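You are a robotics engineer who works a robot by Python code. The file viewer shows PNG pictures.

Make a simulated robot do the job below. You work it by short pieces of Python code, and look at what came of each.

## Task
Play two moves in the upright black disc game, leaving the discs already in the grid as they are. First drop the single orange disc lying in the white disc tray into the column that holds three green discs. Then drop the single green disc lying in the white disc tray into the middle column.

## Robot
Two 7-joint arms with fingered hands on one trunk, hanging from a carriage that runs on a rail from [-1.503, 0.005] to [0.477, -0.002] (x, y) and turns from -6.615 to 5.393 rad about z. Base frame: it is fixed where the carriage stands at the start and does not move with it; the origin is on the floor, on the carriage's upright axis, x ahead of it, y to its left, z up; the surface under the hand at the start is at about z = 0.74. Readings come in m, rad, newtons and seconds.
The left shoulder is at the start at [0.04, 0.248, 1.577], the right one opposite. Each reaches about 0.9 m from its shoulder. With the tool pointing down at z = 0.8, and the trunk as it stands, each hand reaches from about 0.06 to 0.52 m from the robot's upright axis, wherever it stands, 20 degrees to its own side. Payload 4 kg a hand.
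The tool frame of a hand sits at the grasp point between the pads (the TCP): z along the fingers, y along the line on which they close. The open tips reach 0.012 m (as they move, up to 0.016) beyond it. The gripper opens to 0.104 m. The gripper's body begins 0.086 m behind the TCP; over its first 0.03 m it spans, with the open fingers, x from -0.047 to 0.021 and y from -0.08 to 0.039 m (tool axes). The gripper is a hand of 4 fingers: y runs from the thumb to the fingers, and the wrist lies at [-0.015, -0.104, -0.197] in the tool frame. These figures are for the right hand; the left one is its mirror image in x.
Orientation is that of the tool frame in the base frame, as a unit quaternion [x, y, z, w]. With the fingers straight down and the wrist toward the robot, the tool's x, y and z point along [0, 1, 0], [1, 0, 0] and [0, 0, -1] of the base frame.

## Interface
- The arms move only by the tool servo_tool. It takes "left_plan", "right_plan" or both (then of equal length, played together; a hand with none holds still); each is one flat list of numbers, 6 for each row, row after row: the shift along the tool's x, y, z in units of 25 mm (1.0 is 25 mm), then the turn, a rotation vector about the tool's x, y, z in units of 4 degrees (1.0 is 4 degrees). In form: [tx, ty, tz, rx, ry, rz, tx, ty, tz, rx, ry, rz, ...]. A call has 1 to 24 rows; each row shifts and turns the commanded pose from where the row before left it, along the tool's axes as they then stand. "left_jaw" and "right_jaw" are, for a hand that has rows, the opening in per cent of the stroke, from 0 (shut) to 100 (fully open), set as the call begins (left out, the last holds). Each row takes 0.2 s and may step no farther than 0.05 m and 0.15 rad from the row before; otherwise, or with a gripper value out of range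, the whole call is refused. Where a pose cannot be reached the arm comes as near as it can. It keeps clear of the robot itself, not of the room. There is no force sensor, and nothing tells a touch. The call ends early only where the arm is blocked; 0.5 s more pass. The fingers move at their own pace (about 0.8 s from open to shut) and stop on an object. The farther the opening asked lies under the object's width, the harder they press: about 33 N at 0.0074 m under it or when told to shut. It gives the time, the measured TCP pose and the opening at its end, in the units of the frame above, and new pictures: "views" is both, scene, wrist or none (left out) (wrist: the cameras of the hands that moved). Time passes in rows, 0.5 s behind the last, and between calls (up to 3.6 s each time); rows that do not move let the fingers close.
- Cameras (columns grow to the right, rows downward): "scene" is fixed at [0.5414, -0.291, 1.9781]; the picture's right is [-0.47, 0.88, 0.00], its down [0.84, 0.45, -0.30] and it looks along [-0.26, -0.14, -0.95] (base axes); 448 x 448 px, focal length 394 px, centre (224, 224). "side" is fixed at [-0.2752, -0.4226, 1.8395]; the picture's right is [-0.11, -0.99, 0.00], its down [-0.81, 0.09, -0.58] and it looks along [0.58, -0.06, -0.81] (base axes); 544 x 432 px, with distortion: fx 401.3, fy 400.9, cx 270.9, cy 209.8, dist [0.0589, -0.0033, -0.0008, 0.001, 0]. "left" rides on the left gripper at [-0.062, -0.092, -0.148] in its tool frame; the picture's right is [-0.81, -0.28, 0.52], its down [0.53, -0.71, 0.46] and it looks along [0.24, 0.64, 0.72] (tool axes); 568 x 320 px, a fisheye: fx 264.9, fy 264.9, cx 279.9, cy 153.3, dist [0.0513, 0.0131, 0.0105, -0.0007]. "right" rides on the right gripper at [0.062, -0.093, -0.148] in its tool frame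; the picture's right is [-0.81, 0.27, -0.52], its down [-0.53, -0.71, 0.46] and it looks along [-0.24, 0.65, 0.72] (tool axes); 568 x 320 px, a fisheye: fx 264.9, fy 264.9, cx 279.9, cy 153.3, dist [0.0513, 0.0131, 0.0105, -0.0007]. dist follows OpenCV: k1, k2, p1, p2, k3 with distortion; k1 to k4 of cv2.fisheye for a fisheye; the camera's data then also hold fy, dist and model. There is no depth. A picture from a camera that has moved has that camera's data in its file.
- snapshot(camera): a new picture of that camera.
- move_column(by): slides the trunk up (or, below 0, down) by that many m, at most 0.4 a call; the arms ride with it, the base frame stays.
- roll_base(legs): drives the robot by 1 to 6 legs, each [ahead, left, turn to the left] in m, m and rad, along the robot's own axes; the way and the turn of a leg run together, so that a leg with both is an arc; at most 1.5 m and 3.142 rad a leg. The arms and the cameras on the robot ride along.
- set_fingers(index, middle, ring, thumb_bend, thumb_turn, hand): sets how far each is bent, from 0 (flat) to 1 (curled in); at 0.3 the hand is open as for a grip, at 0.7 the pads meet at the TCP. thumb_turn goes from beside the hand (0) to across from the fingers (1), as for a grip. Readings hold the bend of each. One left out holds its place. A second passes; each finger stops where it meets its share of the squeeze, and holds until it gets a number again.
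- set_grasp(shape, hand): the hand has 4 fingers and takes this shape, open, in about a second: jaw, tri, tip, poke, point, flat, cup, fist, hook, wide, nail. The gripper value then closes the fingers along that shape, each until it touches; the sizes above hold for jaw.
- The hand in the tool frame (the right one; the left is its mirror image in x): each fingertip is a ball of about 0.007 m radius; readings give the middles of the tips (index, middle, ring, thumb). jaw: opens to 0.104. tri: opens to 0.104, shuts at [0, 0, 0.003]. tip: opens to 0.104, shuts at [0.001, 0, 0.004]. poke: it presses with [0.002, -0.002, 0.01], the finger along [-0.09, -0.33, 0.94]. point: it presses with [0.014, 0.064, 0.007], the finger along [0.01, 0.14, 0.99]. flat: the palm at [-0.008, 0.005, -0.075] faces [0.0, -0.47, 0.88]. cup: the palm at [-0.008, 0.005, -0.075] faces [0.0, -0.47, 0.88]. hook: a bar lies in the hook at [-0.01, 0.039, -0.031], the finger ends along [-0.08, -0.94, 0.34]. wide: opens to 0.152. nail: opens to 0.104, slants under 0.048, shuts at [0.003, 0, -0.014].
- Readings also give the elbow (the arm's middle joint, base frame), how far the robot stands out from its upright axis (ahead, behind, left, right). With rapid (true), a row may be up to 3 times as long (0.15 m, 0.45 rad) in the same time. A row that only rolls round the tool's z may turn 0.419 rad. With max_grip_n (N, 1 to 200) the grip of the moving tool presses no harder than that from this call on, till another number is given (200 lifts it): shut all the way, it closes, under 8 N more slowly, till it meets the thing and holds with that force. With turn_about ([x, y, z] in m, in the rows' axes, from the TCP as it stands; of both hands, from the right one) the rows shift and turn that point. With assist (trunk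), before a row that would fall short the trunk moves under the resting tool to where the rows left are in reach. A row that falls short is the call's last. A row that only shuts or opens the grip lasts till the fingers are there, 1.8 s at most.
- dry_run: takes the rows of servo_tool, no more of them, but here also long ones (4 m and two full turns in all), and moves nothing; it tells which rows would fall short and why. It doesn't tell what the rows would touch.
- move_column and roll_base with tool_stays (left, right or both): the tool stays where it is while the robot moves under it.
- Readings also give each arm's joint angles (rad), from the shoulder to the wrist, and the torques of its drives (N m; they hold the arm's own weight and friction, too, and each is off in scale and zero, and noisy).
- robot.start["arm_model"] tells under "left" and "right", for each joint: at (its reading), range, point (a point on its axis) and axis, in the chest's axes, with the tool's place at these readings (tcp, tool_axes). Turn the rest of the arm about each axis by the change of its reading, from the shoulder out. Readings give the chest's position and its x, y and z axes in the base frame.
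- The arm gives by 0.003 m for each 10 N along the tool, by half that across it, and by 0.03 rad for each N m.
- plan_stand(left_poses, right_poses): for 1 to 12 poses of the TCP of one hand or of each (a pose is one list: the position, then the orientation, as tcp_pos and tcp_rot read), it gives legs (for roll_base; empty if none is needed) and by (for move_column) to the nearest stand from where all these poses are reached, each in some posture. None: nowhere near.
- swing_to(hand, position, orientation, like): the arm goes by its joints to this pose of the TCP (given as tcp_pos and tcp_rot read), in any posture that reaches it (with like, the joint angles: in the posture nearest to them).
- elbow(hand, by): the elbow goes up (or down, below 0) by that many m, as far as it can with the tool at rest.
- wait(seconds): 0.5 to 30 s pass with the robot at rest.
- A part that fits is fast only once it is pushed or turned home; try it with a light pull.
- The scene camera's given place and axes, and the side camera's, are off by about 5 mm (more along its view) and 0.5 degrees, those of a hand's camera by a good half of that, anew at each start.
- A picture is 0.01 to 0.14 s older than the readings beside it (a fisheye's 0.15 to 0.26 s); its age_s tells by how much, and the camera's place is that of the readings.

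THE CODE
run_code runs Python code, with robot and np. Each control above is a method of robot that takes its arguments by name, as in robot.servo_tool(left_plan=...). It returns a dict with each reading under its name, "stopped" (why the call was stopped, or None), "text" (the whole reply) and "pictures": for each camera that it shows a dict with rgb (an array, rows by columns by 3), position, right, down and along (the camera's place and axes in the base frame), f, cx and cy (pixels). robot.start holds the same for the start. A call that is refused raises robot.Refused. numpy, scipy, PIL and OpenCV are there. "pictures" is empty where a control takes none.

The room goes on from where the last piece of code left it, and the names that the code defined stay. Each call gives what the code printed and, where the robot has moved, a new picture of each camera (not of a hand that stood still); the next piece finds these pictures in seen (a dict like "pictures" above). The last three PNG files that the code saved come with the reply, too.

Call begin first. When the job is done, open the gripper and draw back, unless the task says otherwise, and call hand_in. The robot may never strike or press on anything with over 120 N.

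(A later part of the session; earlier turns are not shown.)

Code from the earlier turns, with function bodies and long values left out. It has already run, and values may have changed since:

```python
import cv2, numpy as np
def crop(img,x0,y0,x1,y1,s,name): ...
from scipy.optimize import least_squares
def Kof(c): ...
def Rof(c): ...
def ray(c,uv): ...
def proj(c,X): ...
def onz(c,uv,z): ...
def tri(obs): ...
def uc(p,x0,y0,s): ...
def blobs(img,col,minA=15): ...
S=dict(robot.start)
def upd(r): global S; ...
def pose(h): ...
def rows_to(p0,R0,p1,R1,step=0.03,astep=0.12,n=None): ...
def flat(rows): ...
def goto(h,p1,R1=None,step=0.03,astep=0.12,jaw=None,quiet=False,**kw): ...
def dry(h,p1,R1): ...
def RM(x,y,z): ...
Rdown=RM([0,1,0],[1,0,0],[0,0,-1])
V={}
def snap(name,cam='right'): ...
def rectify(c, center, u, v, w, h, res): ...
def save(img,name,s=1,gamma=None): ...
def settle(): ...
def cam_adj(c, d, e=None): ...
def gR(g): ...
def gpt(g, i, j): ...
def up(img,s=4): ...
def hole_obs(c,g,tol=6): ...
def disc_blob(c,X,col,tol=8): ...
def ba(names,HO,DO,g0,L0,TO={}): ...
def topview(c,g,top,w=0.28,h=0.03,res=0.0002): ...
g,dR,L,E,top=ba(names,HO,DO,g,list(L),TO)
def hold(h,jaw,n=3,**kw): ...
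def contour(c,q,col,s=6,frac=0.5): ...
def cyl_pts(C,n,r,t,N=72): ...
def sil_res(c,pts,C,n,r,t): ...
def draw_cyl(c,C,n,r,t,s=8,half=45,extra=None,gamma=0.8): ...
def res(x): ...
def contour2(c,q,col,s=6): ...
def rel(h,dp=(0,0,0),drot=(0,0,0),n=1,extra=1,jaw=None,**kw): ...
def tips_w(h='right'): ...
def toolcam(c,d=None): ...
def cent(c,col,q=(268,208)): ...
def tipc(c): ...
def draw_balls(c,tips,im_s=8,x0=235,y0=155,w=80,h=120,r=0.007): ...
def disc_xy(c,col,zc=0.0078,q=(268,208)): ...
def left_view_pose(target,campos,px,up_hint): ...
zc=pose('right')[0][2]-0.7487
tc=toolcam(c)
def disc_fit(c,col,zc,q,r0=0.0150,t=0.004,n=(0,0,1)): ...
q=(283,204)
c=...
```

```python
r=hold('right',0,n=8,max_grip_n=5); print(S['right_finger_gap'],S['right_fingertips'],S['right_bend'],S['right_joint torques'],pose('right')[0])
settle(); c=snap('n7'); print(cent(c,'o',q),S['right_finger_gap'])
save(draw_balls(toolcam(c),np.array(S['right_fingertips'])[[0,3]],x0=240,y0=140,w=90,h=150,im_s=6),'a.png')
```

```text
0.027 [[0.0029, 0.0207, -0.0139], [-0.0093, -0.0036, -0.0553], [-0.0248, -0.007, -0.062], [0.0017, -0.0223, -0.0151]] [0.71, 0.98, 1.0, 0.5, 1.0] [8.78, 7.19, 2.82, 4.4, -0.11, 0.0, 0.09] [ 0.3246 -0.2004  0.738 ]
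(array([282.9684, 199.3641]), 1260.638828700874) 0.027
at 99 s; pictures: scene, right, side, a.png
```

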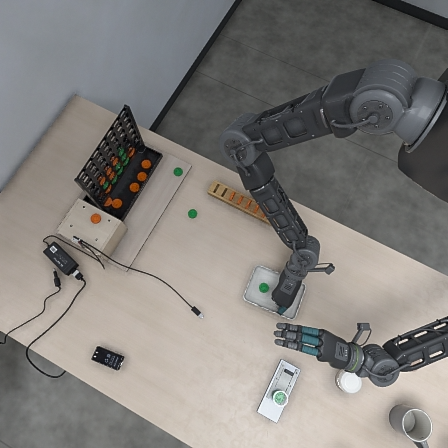

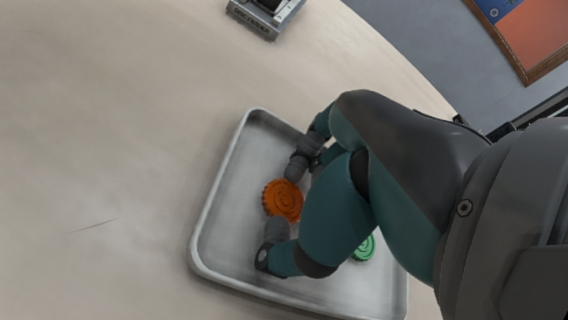

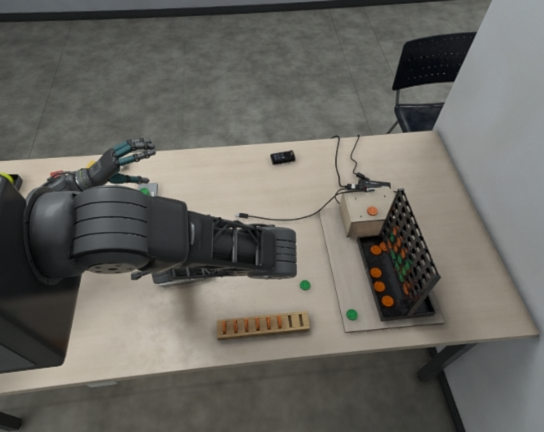

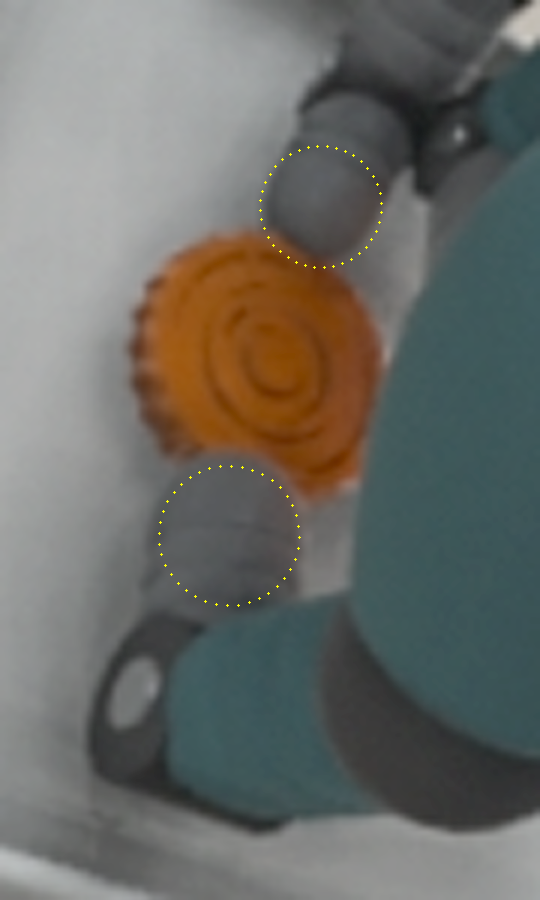

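```python
rel('right',(0,0,0.016),n=2); settle(); c=snap('n8'); print(cent(c,'o',q),S['right_finger_gap'])
save(np.hstack([draw_balls(toolcam(V['n7']),[],x0=240,y0=140,w=90,h=150,im_s=6),draw_balls(toolcam(c),np.array(S['right_fingertips'])[[0,3]],x0=240,y0=140,w=90,h=150,im_s=6)]),'a.png')
```

```text
at [ 0.3263 -0.2004  0.7516] moved [ 1.6 -0.1 13.6] gap 0.0195 tips [0.0028, 0.0145, -0.0152] [0.002, -0.0176, -0.0163] tq [9.99, 6.2, 3.61, 4.83, -0.47, 0.0, 0.14]
(array([285.0673, 205.7065]), 1008.8889151683543) 0.005
at 101 s; pictures: scene, right, side, a.png
```

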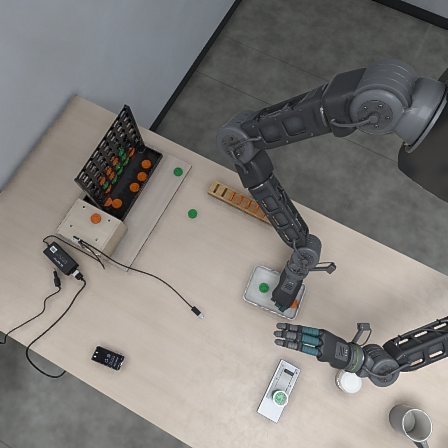

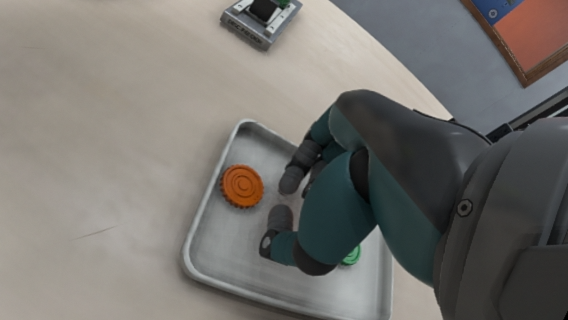

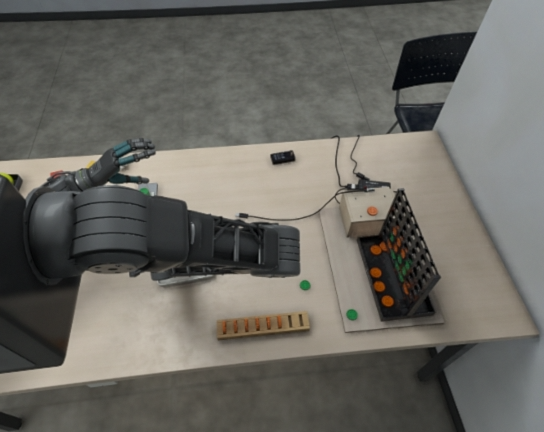

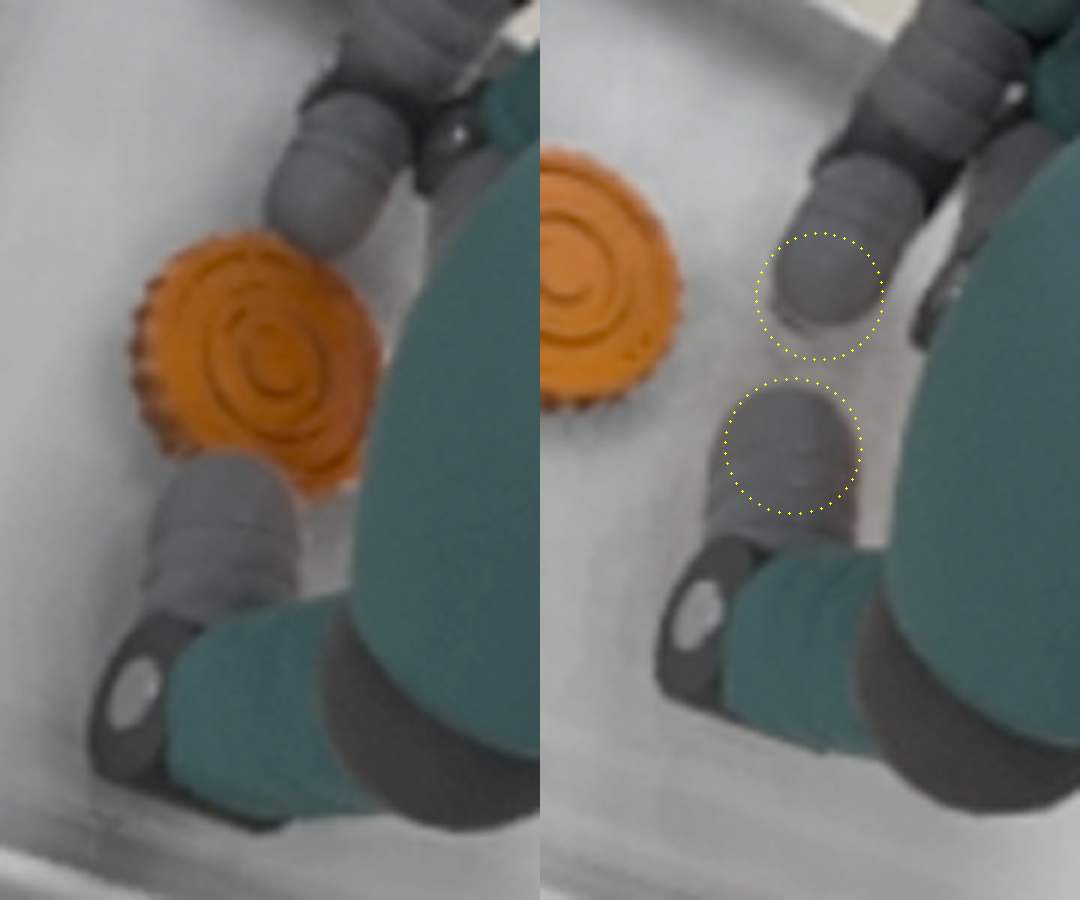

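```python
hold('right',30)
goto('right',[0.33,-0.20,0.80],Rdown); settle(); snap('t5')
goto('right',[0.33,-0.20,0.96],Rdown)
print(S['text'])
pL,RL=left_view_pose([0.335,-0.20,0.97],[0.335,-0.07,0.965],(440,170),[[0,1,0],[0,0,1]])
print(pL)
r=dry('left',pL,RL)
```

```text
right at [ 0.3293 -0.2009  0.8004] err [-0.0007 -0.0009  0.0004] rot err deg [ 0.    0.   -0.16] gap 0.032
right at [ 0.3296 -0.1983  0.9611] err [-0.0004  0.0017  0.0011] rot err deg [ 0.   -0.16 -0.08] gap 0.032
t: 105.2
left_tcp_pos: [0.4527, -0.1892, 1.0556]
left_tcp_rot: [0.812, 0.082, 0.115, 0.567]
left_finger_gap: 0.1037
left_shape: jaw
left_bend: [0.3, 0.3, 0.3, 0.3, 0.97]
left_fingertips: [[-0.0057, 0.0574, 0.0029], [0.0111, 0.0589, 0.0039], [0.0282, 0.0605, -0.0007], [0.0003, -0.0594, 0.0018]]
left_joint angles: [0.253, 0.082, -0.756, 1.398, -0.794, 0.695, 1.014]
left_joint torques: [10.66, -6.15, 2.97, 8.16, 0.69, 0.53, 0.07]
left_elbow: [0.1443, 0.2519, 1.0677]
right_tcp_pos: [0.3296, -0.1983, 0.9611]
right_tcp_rot: [0.708, 0.707, 0.001, 0.001]
right_finger_gap: 0.032
right_shape: nail
right_bend: [0.7, 0.93, 0.95, 0.5, 1.0]
right_fingertips: [[0.0008, 0.0227, -0.0142], [-0.0088, -0.004, -0.0464], [-0.025, -0.0072, -0.0548], [0.0024, -0.0228, -0.0148]]
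right_joint angles: [0.431, 1.176, -1.293, 2.445, 0.042, -1.262, 1.456]
right_joint torques: [10.37, 7.63, 4.28, 5.11, -0.64, 0.14, 0.13]
right_elbow: [0.1101, -0.5415, 1.2399]
right joints allow a turn about the tool's z of: [0.873, -2.443]
trunk travel left (down, up): [-0.499, 0.264]
robot x, y, heading: [0.003, -0.0012, -0.003]
stands out: [0.487, 0.094, 0.33, 0.604]
chest position: [0.0008, 0.0004, 1.3769]
chest axes: [[1.0, 0.0, 0.0], [0.0, 1.0, 0.0001], [0.0, -0.0001, 1.0]]
[ 0.4314 -0.2223  1.0136]
every row is in reach
left fingertips at the last pose, as now bent (base frame): [[0.426, -0.244, 1.067], [0.443, -0.242, 1.069], [0.458, -0.235, 1.073], [0.432, -0.207, 0.957]]
at 105 s; pictures: scene, right, side
```

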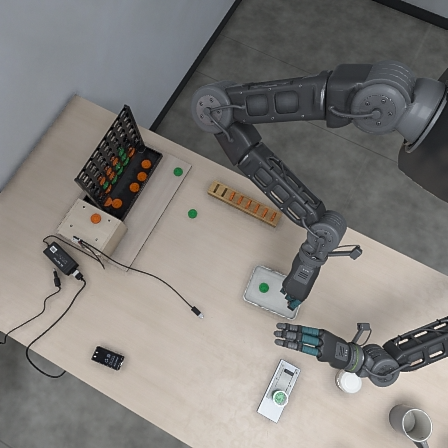

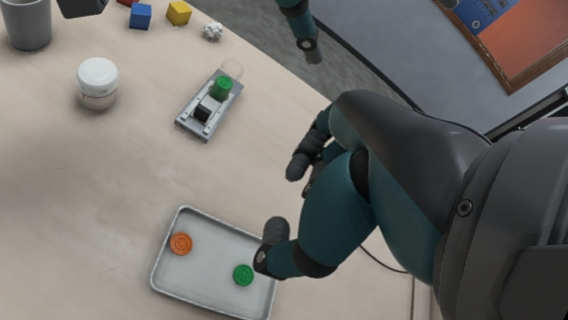

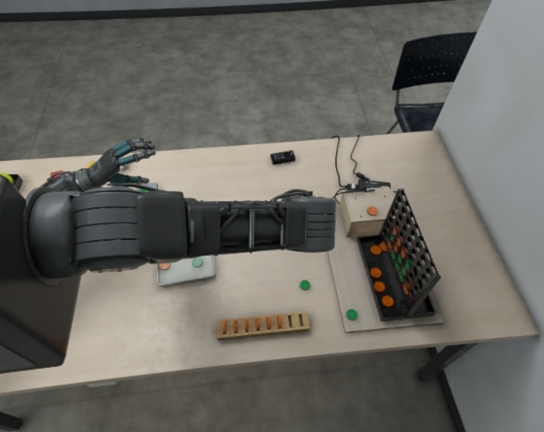

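```python
pL,RL=left_view_pose([0.33,-0.20,0.97],[0.34,-0.065,0.962],(470,175),[[0,1,0],[0,0,1]])
r=dry('left',pL,RL)
goto('left',pL,RL); settle()
ims=[]
def prof(name,zoff=0.012):
    cl=snap(name,'left'); p,R=pose('right')
    im=rectify(cl,p+[0,0,zoff],[-1,0,0],[0,0,-1],0.12,0.05,0.0001)
    for x in range(0,1200,50): cv2.line(im,(x,490),(x,500),(255,0,0),1)
    for y in range(0,500,50): cv2.line(im,(0,y),(10,y),(255,0,0),1)
    print(name,S['right_finger_gap'],S['right_fingertips'])
    return im
ims.append(prof('prof_nail'))
upd(robot.set_grasp(shape='tip',hand='right')); hold('right',30,n=8); settle()
ims.append(prof('prof_tip'))
upd(robot.set_grasp(shape='jaw',hand='right')); hold('right',30,n=8,max_grip_n=20); settle()
ims.append(prof('prof_jaw'))
save(np.vstack(ims),'a.png',1,0.7)
```

```text
every row is in reach
left fingertips at the last pose, as now bent (base frame): [[0.429, -0.228, 1.083], [0.445, -0.225, 1.085], [0.461, -0.218, 1.088], [0.437, -0.202, 0.969]]
left at [ 0.4344 -0.2109  1.0274] err [-0.0009  0.0009  0.0004] rot err deg [-0.06 -0.12  0.24] gap 0.1037
prof_nail 0.032 [[0.0008, 0.0227, -0.0142], [-0.0088, -0.004, -0.0464], [-0.025, -0.0072, -0.0548], [0.0024, -0.0228, -0.0148]]
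prof_tip 0.0334 [[-0.0004, 0.0228, 0.0039], [-0.0083, -0.0038, -0.0465], [-0.025, -0.0072, -0.0548], [-0.0002, -0.0243, 0.0036]]
prof_jaw 0.0306 [[0.0053, 0.0218, 0.0036], [-0.0108, 0.0235, 0.0045], [-0.0265, 0.0229, -0.0006], [0.0004, -0.0223, 0.0029]]
at 115 s; pictures: scene, left, side, a.png
```

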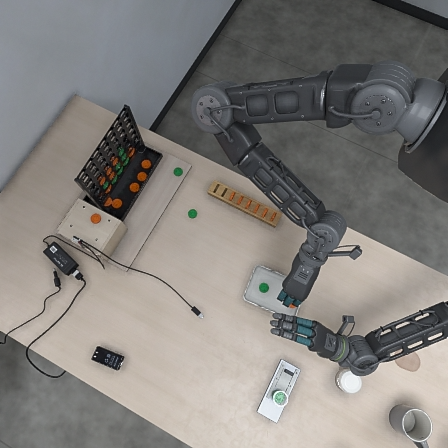

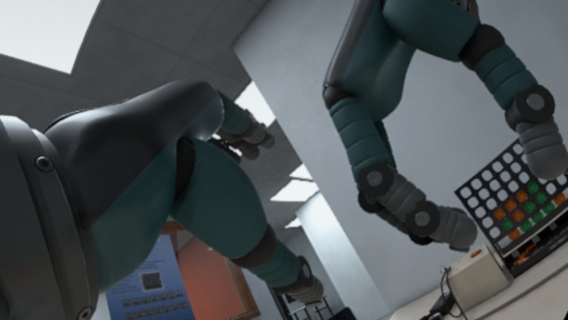

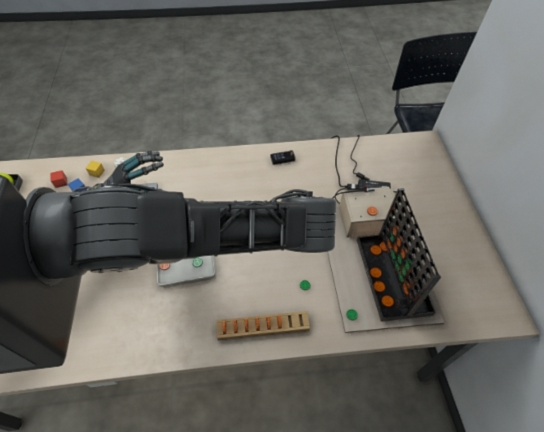

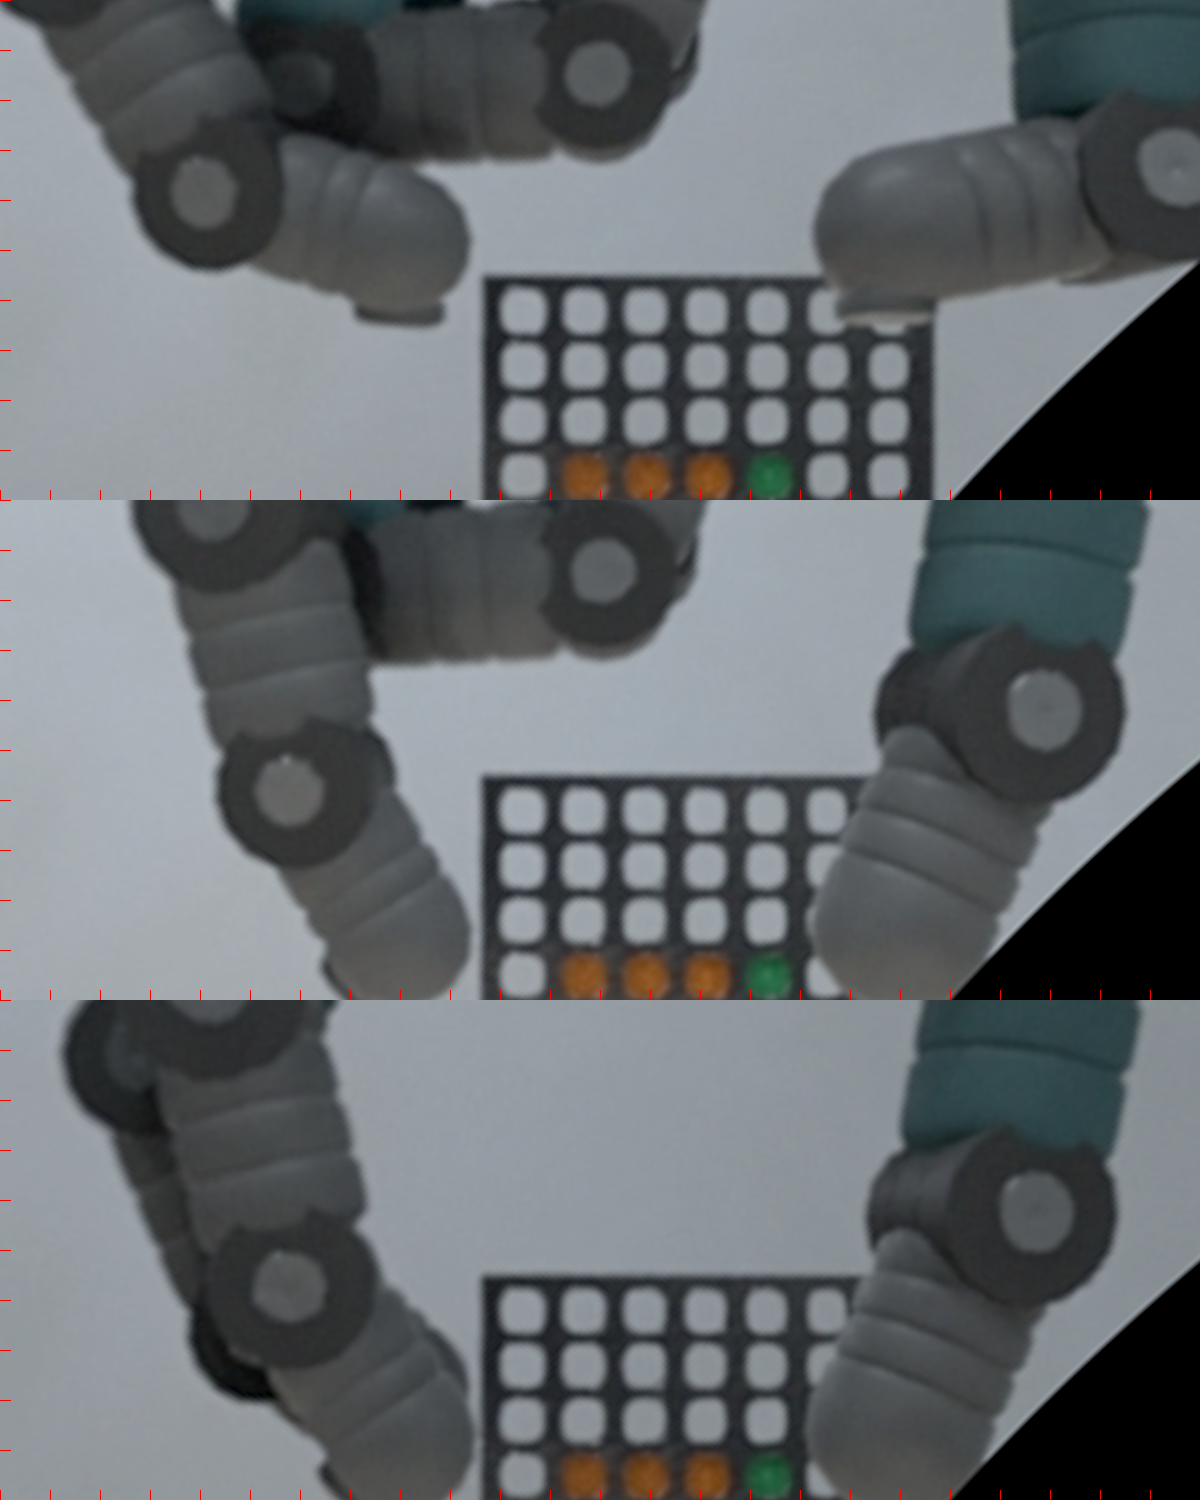

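```python
ims=[]
p,R=pose('right')
for k,zo in [('prof_nail',0.012),('prof_tip',-0.004),('prof_jaw',-0.004)]:
    im=rectify(V[k],p+[-0.004,0,zo],[-1,0,0],[0,0,-1],0.084,0.028,0.00006)
    for x in np.arange(0,1400,83.33): cv2.line(im,(int(x),455),(int(x),466),(255,0,0),1)
    for y in np.arange(0,466,83.33): cv2.line(im,(0,int(y)),(10,int(y)),(255,0,0),1)
    ims.append(im)
save(np.vstack(ims),'a.png',1,0.6)
goto('left',pose('left')[0]+[0.02,0.08,0.03])
upd(robot.set_grasp(shape='tip',hand='right'))
r=dry('right',[0.19,-0.50,0.83],Rdown)
if 'every row' in r['text']:
    goto('right',[0.19,-0.50,0.80],Rdown); settle(); c=snap('r0')
    save(rectify(cam_adj(c,dR),[0.115,-0.45,0.775],[0,-1,0],[-1,0,0],0.16,0.06,0.0001),'b.png')
```

```text
left at [ 0.4536 -0.1312  1.058 ] err [-0.0012 -0.      0.0004] rot err deg [0.24 0.1  0.1 ] gap 0.1037
every row is in reach
right fingertips at the last pose, as now bent (base frame): [[0.249, -0.501, 0.828], [0.186, -0.51, 0.873], [0.183, -0.526, 0.882], [0.131, -0.501, 0.829]]
right at [ 0.1893 -0.5012  0.8   ] err [-0.0007 -0.0012  0.    ] rot err deg [-0.08  0.41  0.  ] gap 0.0978
at 121 s; pictures: scene, right, left, side, a.png, b.png
```

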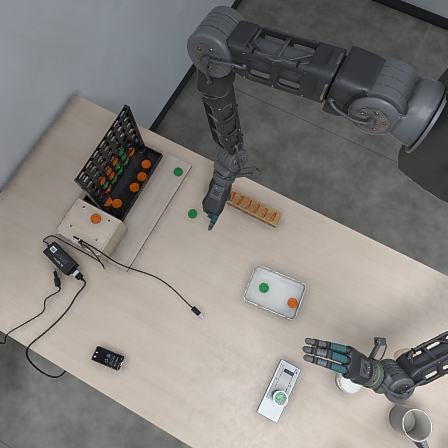

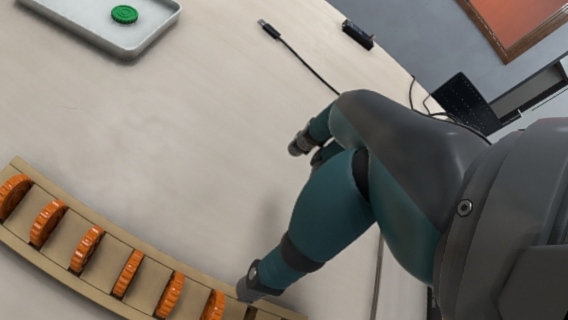

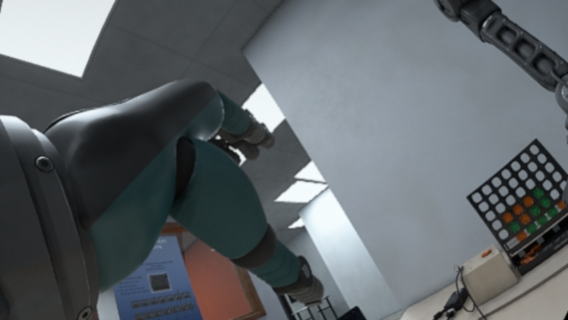

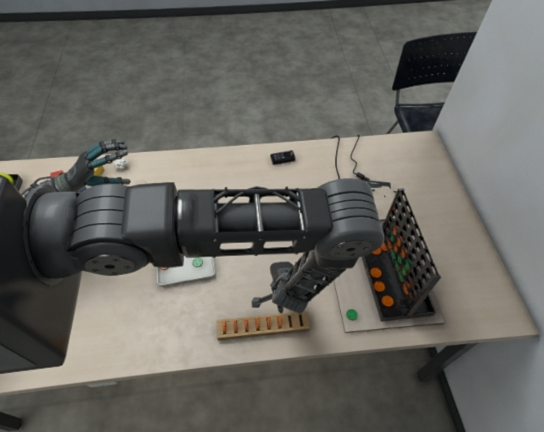

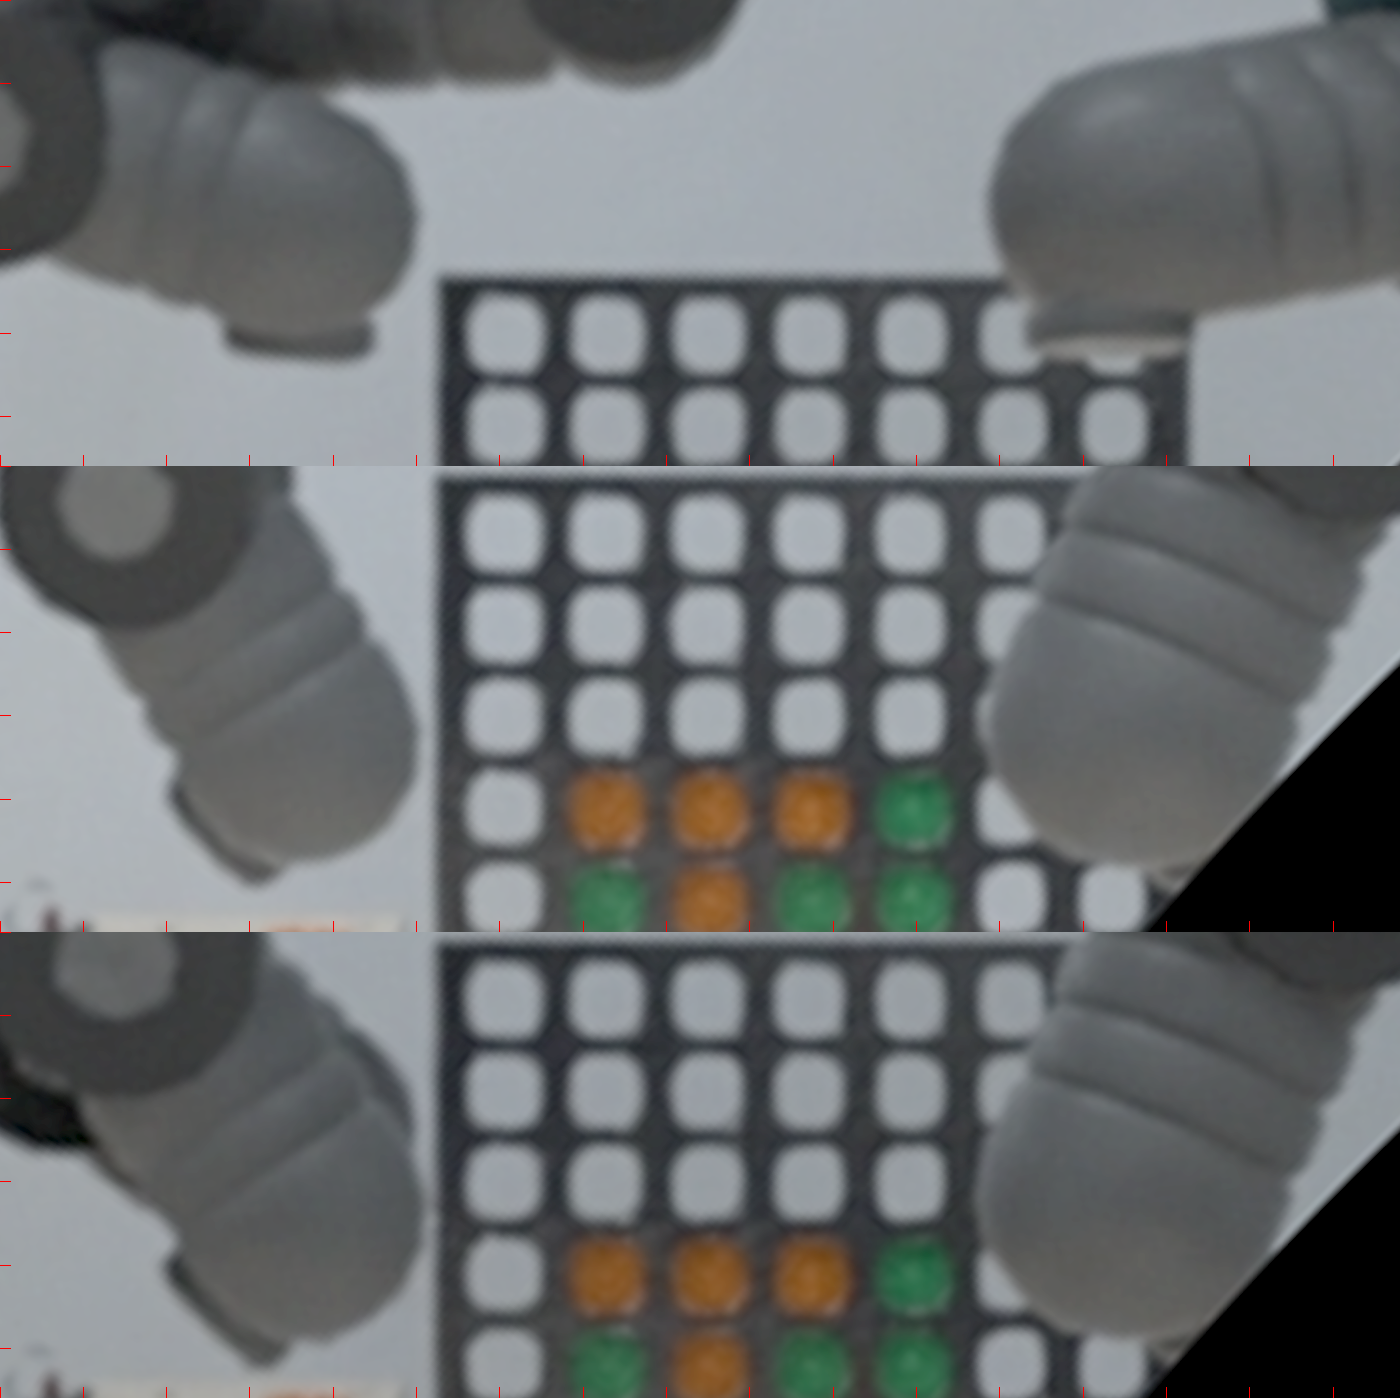

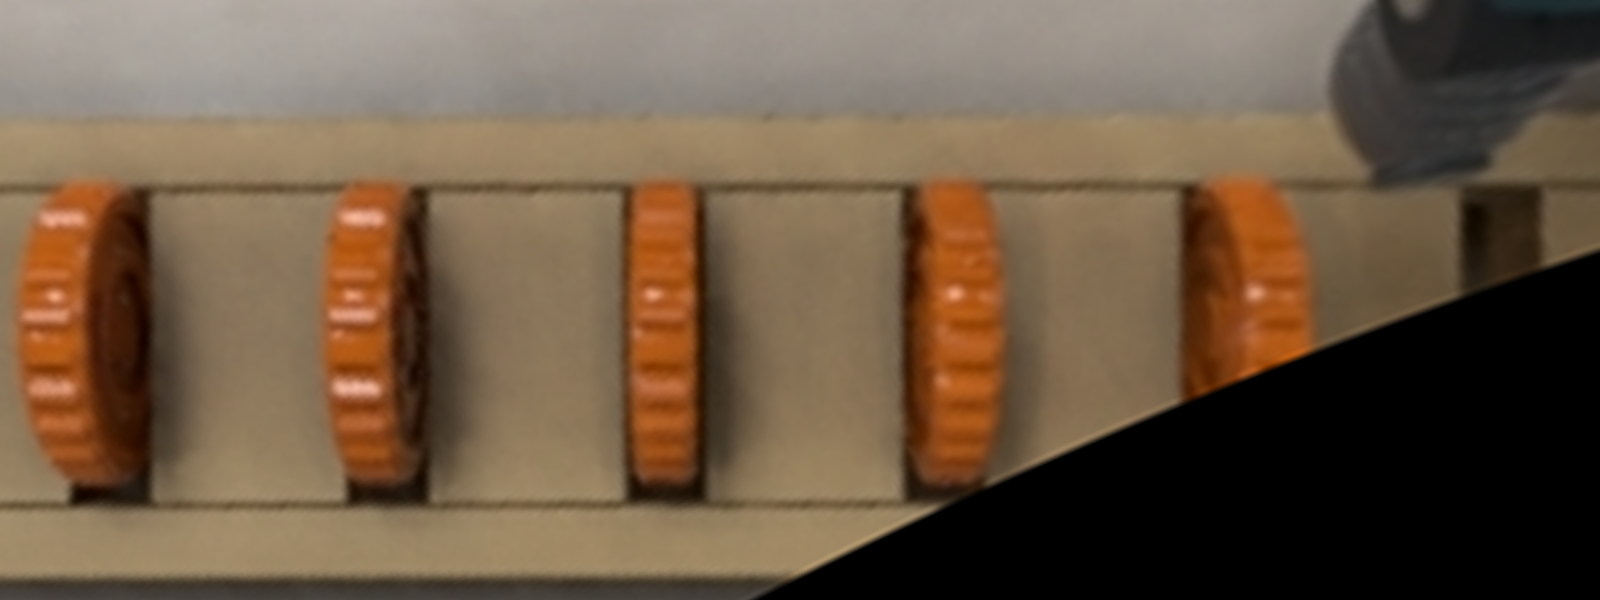

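```python
rad,thk=0.0155,0.0065
goto('right',[0.22,-0.45,0.85],Rdown)
upd(robot.set_grasp(shape='nail',hand='right')); hold('right',41)
goto('right',[0.33,-0.25,0.81],Rdown); settle(); c=snap('t6')
def tray_view(c,z,name):
    im=rectify(cam_adj(c,dR),[0.33,-0.23,z],[0,-1,0],[-1,0,0],0.22,0.16,0.0002)
    for y in np.arange(-0.32,-0.12,0.02):
        u=int((-0.23-y)/0.0002+550); cv2.line(im,(u,0),(u,15),(255,0,0),1); cv2.putText(im,'%.2f'%y,(u-20,30),0,0.45,(255,0,0))
    for x in np.arange(0.26,0.41,0.02):
        v=int((0.33-x)/0.0002+400); cv2.line(im,(0,v),(15,v),(255,0,0),1); cv2.putText(im,'%.2f'%x,(18,v+4),0,0.45,(255,0,0))
    save(im,name)
tray_view(c,0.7505,'a.png'); tray_view(c,0.760,'b.png')
def find_disc(c,col):
    b=[x for x in blobs(c['rgb'],col,200) if 30<x[0][0]<320 and x[0][1]>110]
    ca=cam_adj(c,dR); out=[]
    for ce,st in b:
        X=onz(ca,ce,0.7475)
        if 0.25<X[0]<0.41 and -0.33<X[1]<-0.12: out.append((X,ce))
    return out
print(find_disc(c,'o'),find_disc(c,'g'))
```

```text
right at [ 0.2205 -0.4501  0.8498] err [ 0.0005 -0.0001 -0.0002] rot err deg [0.   0.   0.32] gap 0.0978
right at [ 0.33   -0.2485  0.8104] err [0.     0.0015 0.0004] rot err deg [ 0.    0.   -0.16] gap 0.043
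[(array([ 0.3274, -0.172 ,  0.7475]), array([161.3, 185.2]))] [(array([ 0.3275, -0.2646,  0.7475]), array([254.8, 238.6]))]
at 128 s; pictures: scene, right, side, a.png, b.png
```

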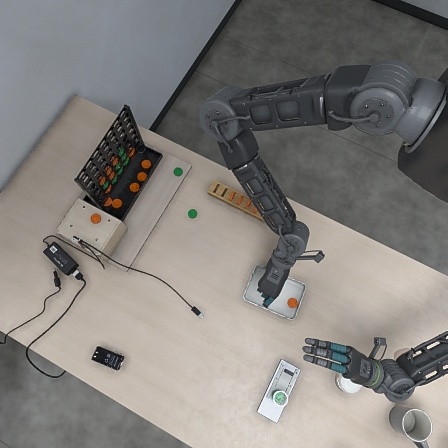

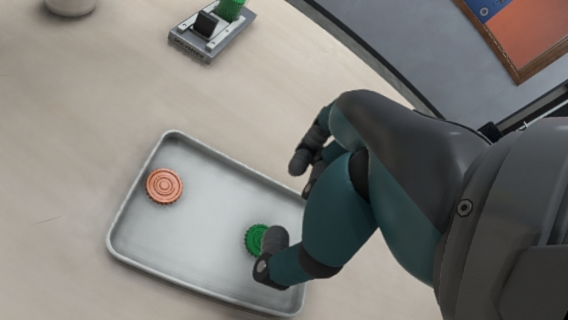

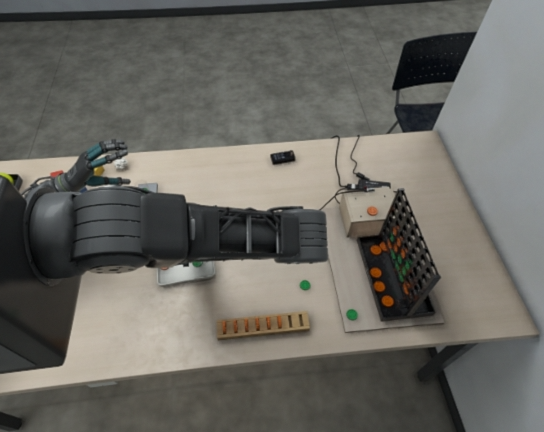

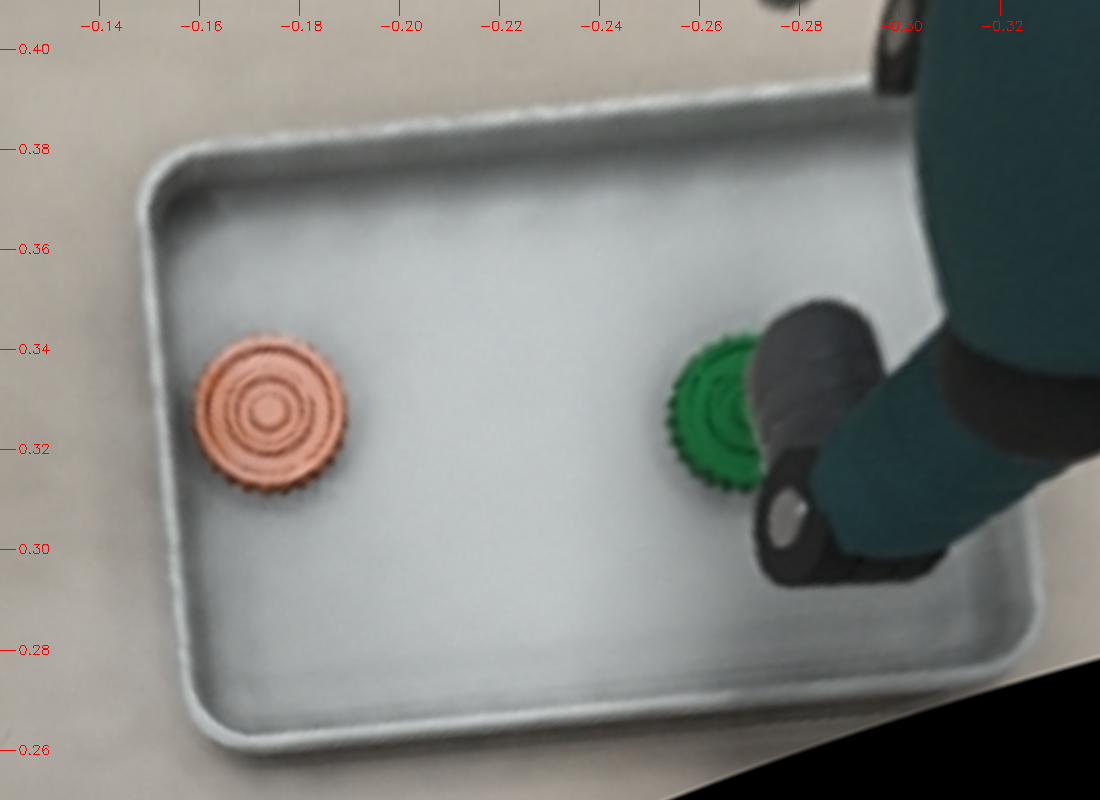

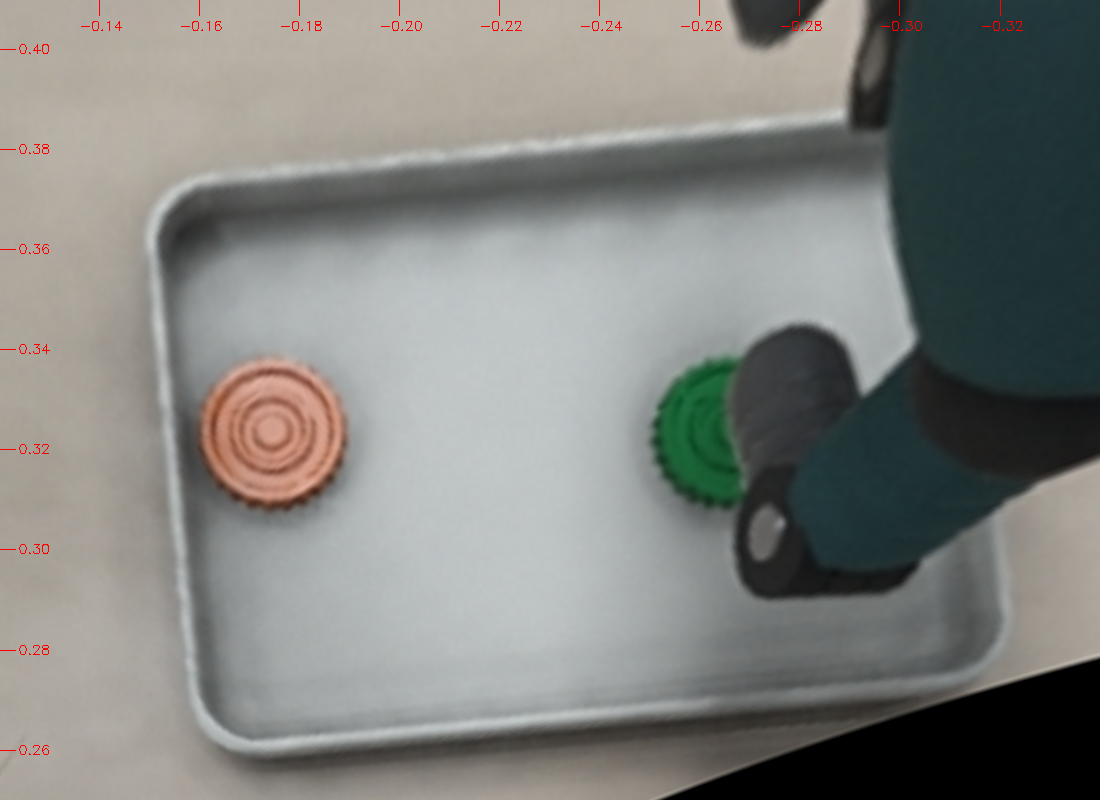

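```python
upd(robot.set_grasp(shape='tip',hand='right')); hold('right',42,n=6,max_grip_n=20)
goto('right',[0.3275,-0.1735,0.79],Rdown)
goto('right',[0.3275,-0.1735,0.7595],Rdown,step=0.008); settle(); c=snap('q0')
q=(268,208)
zc=pose('right')[0][2]-0.7473
print(zc,disc_fit(c,'o',0.012,q),S['right_fingertips'],S['right_joint torques'])
save(draw_balls(toolcam(c),np.array(S['right_fingertips'])[[0,3]],x0=215,y0=150,w=110,h=130,im_s=6),'a.png')
```

```text
right at [ 0.3281 -0.1748  0.7891] err [ 0.0006 -0.0013 -0.0009] rot err deg [ 0.08 -0.08 -0.16] gap 0.044
right at [ 0.3283 -0.1728  0.7612] err [0.0008 0.0007 0.0017] rot err deg [ 0.08 -0.08 -0.08] gap 0.044
0.014000000000000012 (array([0.0016, 0.0013, 0.0148]), np.float64(0.9244186046511628)) [[-0.0003, 0.0292, 0.0042], [-0.0085, -0.0045, -0.0473], [-0.0258, -0.0065, -0.055], [-0.0001, -0.0302, 0.0033]] [10.33, 6.15, 3.58, 5.48, -0.48, -0.02, 0.12]
at 134 s; pictures: scene, right, side, a.png
```

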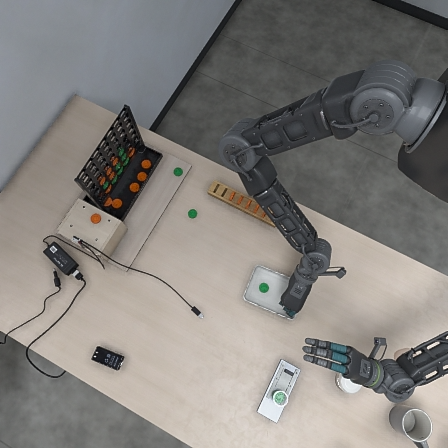

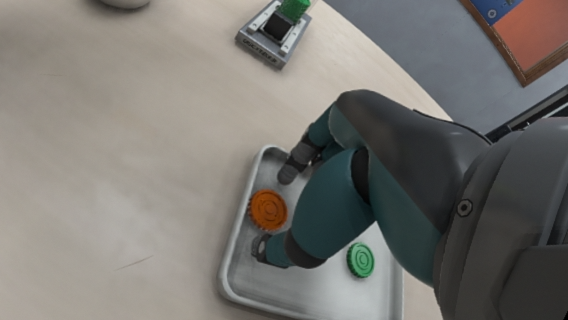

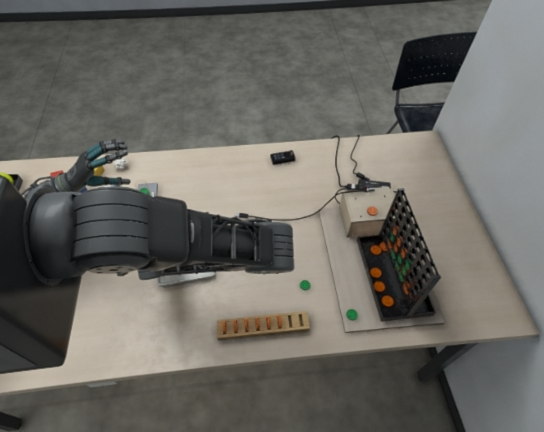

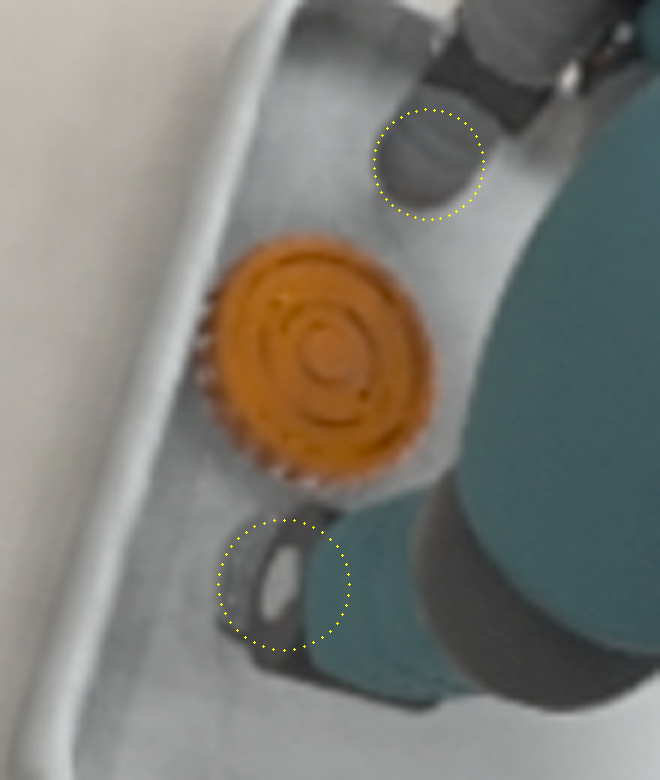

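```python
rel('right',(0.0018,0.0012,-0.002)); 
rel('right',(0,0,-0.002)); c=snap('q1'); print(cent(c,'o',q),disc_fit(c,'o',0.009,q))
r=hold('right',0,n=8,max_grip_n=2); print(S['right_finger_gap'],S['right_fingertips'],S['right_bend'],S['right_joint torques'],pose('right')[0])
settle(); c=snap('q2'); print(cent(c,'o',q),disc_fit(c,'o',0.009,q),S['right_finger_gap'])
save(np.hstack([draw_balls(toolcam(V['q1']),[],x0=215,y0=150,w=110,h=130,im_s=6),draw_balls(toolcam(c),np.array(S['right_fingertips'])[[0,3]],x0=215,y0=150,w=110,h=130,im_s=6)]),'a.png')
```

```text
at [ 0.3293 -0.1725  0.7595] moved [ 1.1  0.3 -1.8] gap 0.044 tips [-0.0003, 0.0292, 0.0042] [-0.0001, -0.0302, 0.0033] tq [10.68, 5.6, 3.28, 5.36, -0.45, -0.07, 0.12]
at [ 0.3301 -0.1714  0.7567] moved [ 0.8  1.1 -2.8] gap 0.044 tips [-0.0003, 0.0292, 0.0042] [-0.0001, -0.0302, 0.0033] tq [9.76, 5.11, 3.37, 5.36, -0.59, 0.07, 0.17]
(array([269.5038, 212.5864]), 1225.7916819250677) (array([ 0.0006, -0.0018,  0.0148]), np.float64(0.8806818181818182))
0.0248 [[0.0004, 0.017, 0.0038], [-0.0092, -0.0035, -0.0511], [-0.0252, -0.0067, -0.0587], [-0.0004, -0.0182, 0.0036]] [0.62, 0.95, 0.97, 0.61, 1.0] [9.82, 5.83, 3.17, 5.02, -0.38, -0.01, 0.11] [ 0.3301 -0.1714  0.757 ]
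(array([269.5927, 206.0282]), 878.375030516996) (array([0.0007, 0.0011, 0.0146]), np.float64(0.5555555555555556)) 0.0248
at 138 s; pictures: scene, right, side, a.png
```

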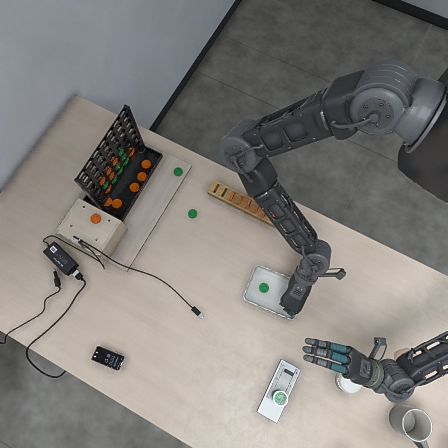

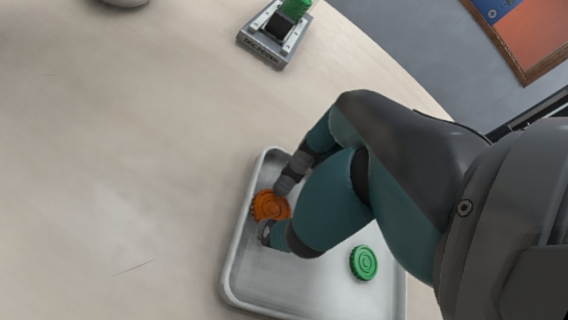

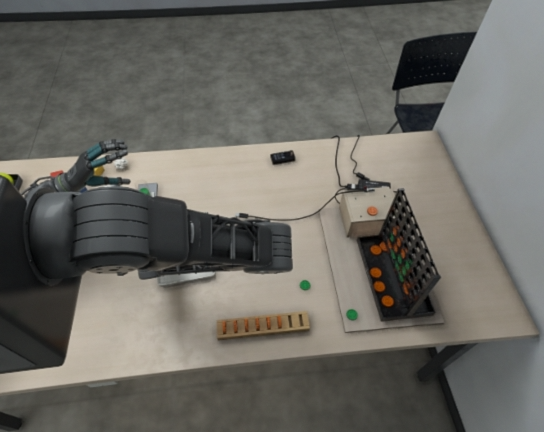

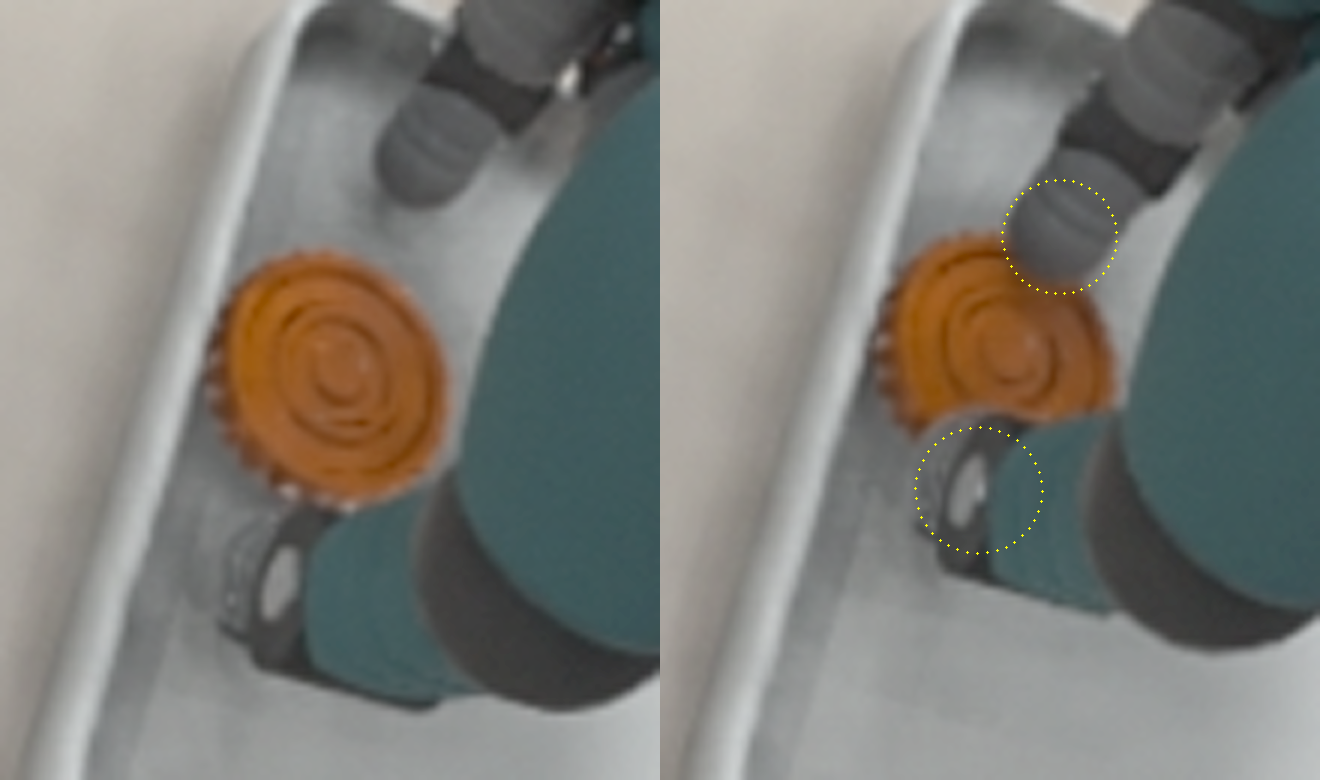

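```python
rel('right',(-0.002,-0.012,0),n=4); settle(); c=snap('q3'); print(cent(c,'o',q),disc_fit(c,'o',0.009,q),S['right_finger_gap'])
save(np.hstack([draw_balls(toolcam(V['q2']),[],x0=215,y0=150,w=110,h=130,im_s=6),draw_balls(toolcam(c),np.array(S['right_fingertips'])[[0,3]],x0=215,y0=150,w=110,h=130,im_s=6)]),'a.png')
```

```text
at [ 0.3273 -0.1844  0.758 ] moved [ -2.8 -13.    1. ] gap 0.0244 tips [0.0004, 0.017, 0.0038] [-0.0004, -0.0182, 0.0036] tq [8.19, 7.13, 3.17, 4.89, -0.29, -0.15, 0.13]
(array([268.8191, 205.4911]), 910.8610797453439) (array([0.0016, 0.0018, 0.0146]), np.float64(0.5662650602409639)) 0.0244
at 139 s; pictures: scene, right, side, a.png
```

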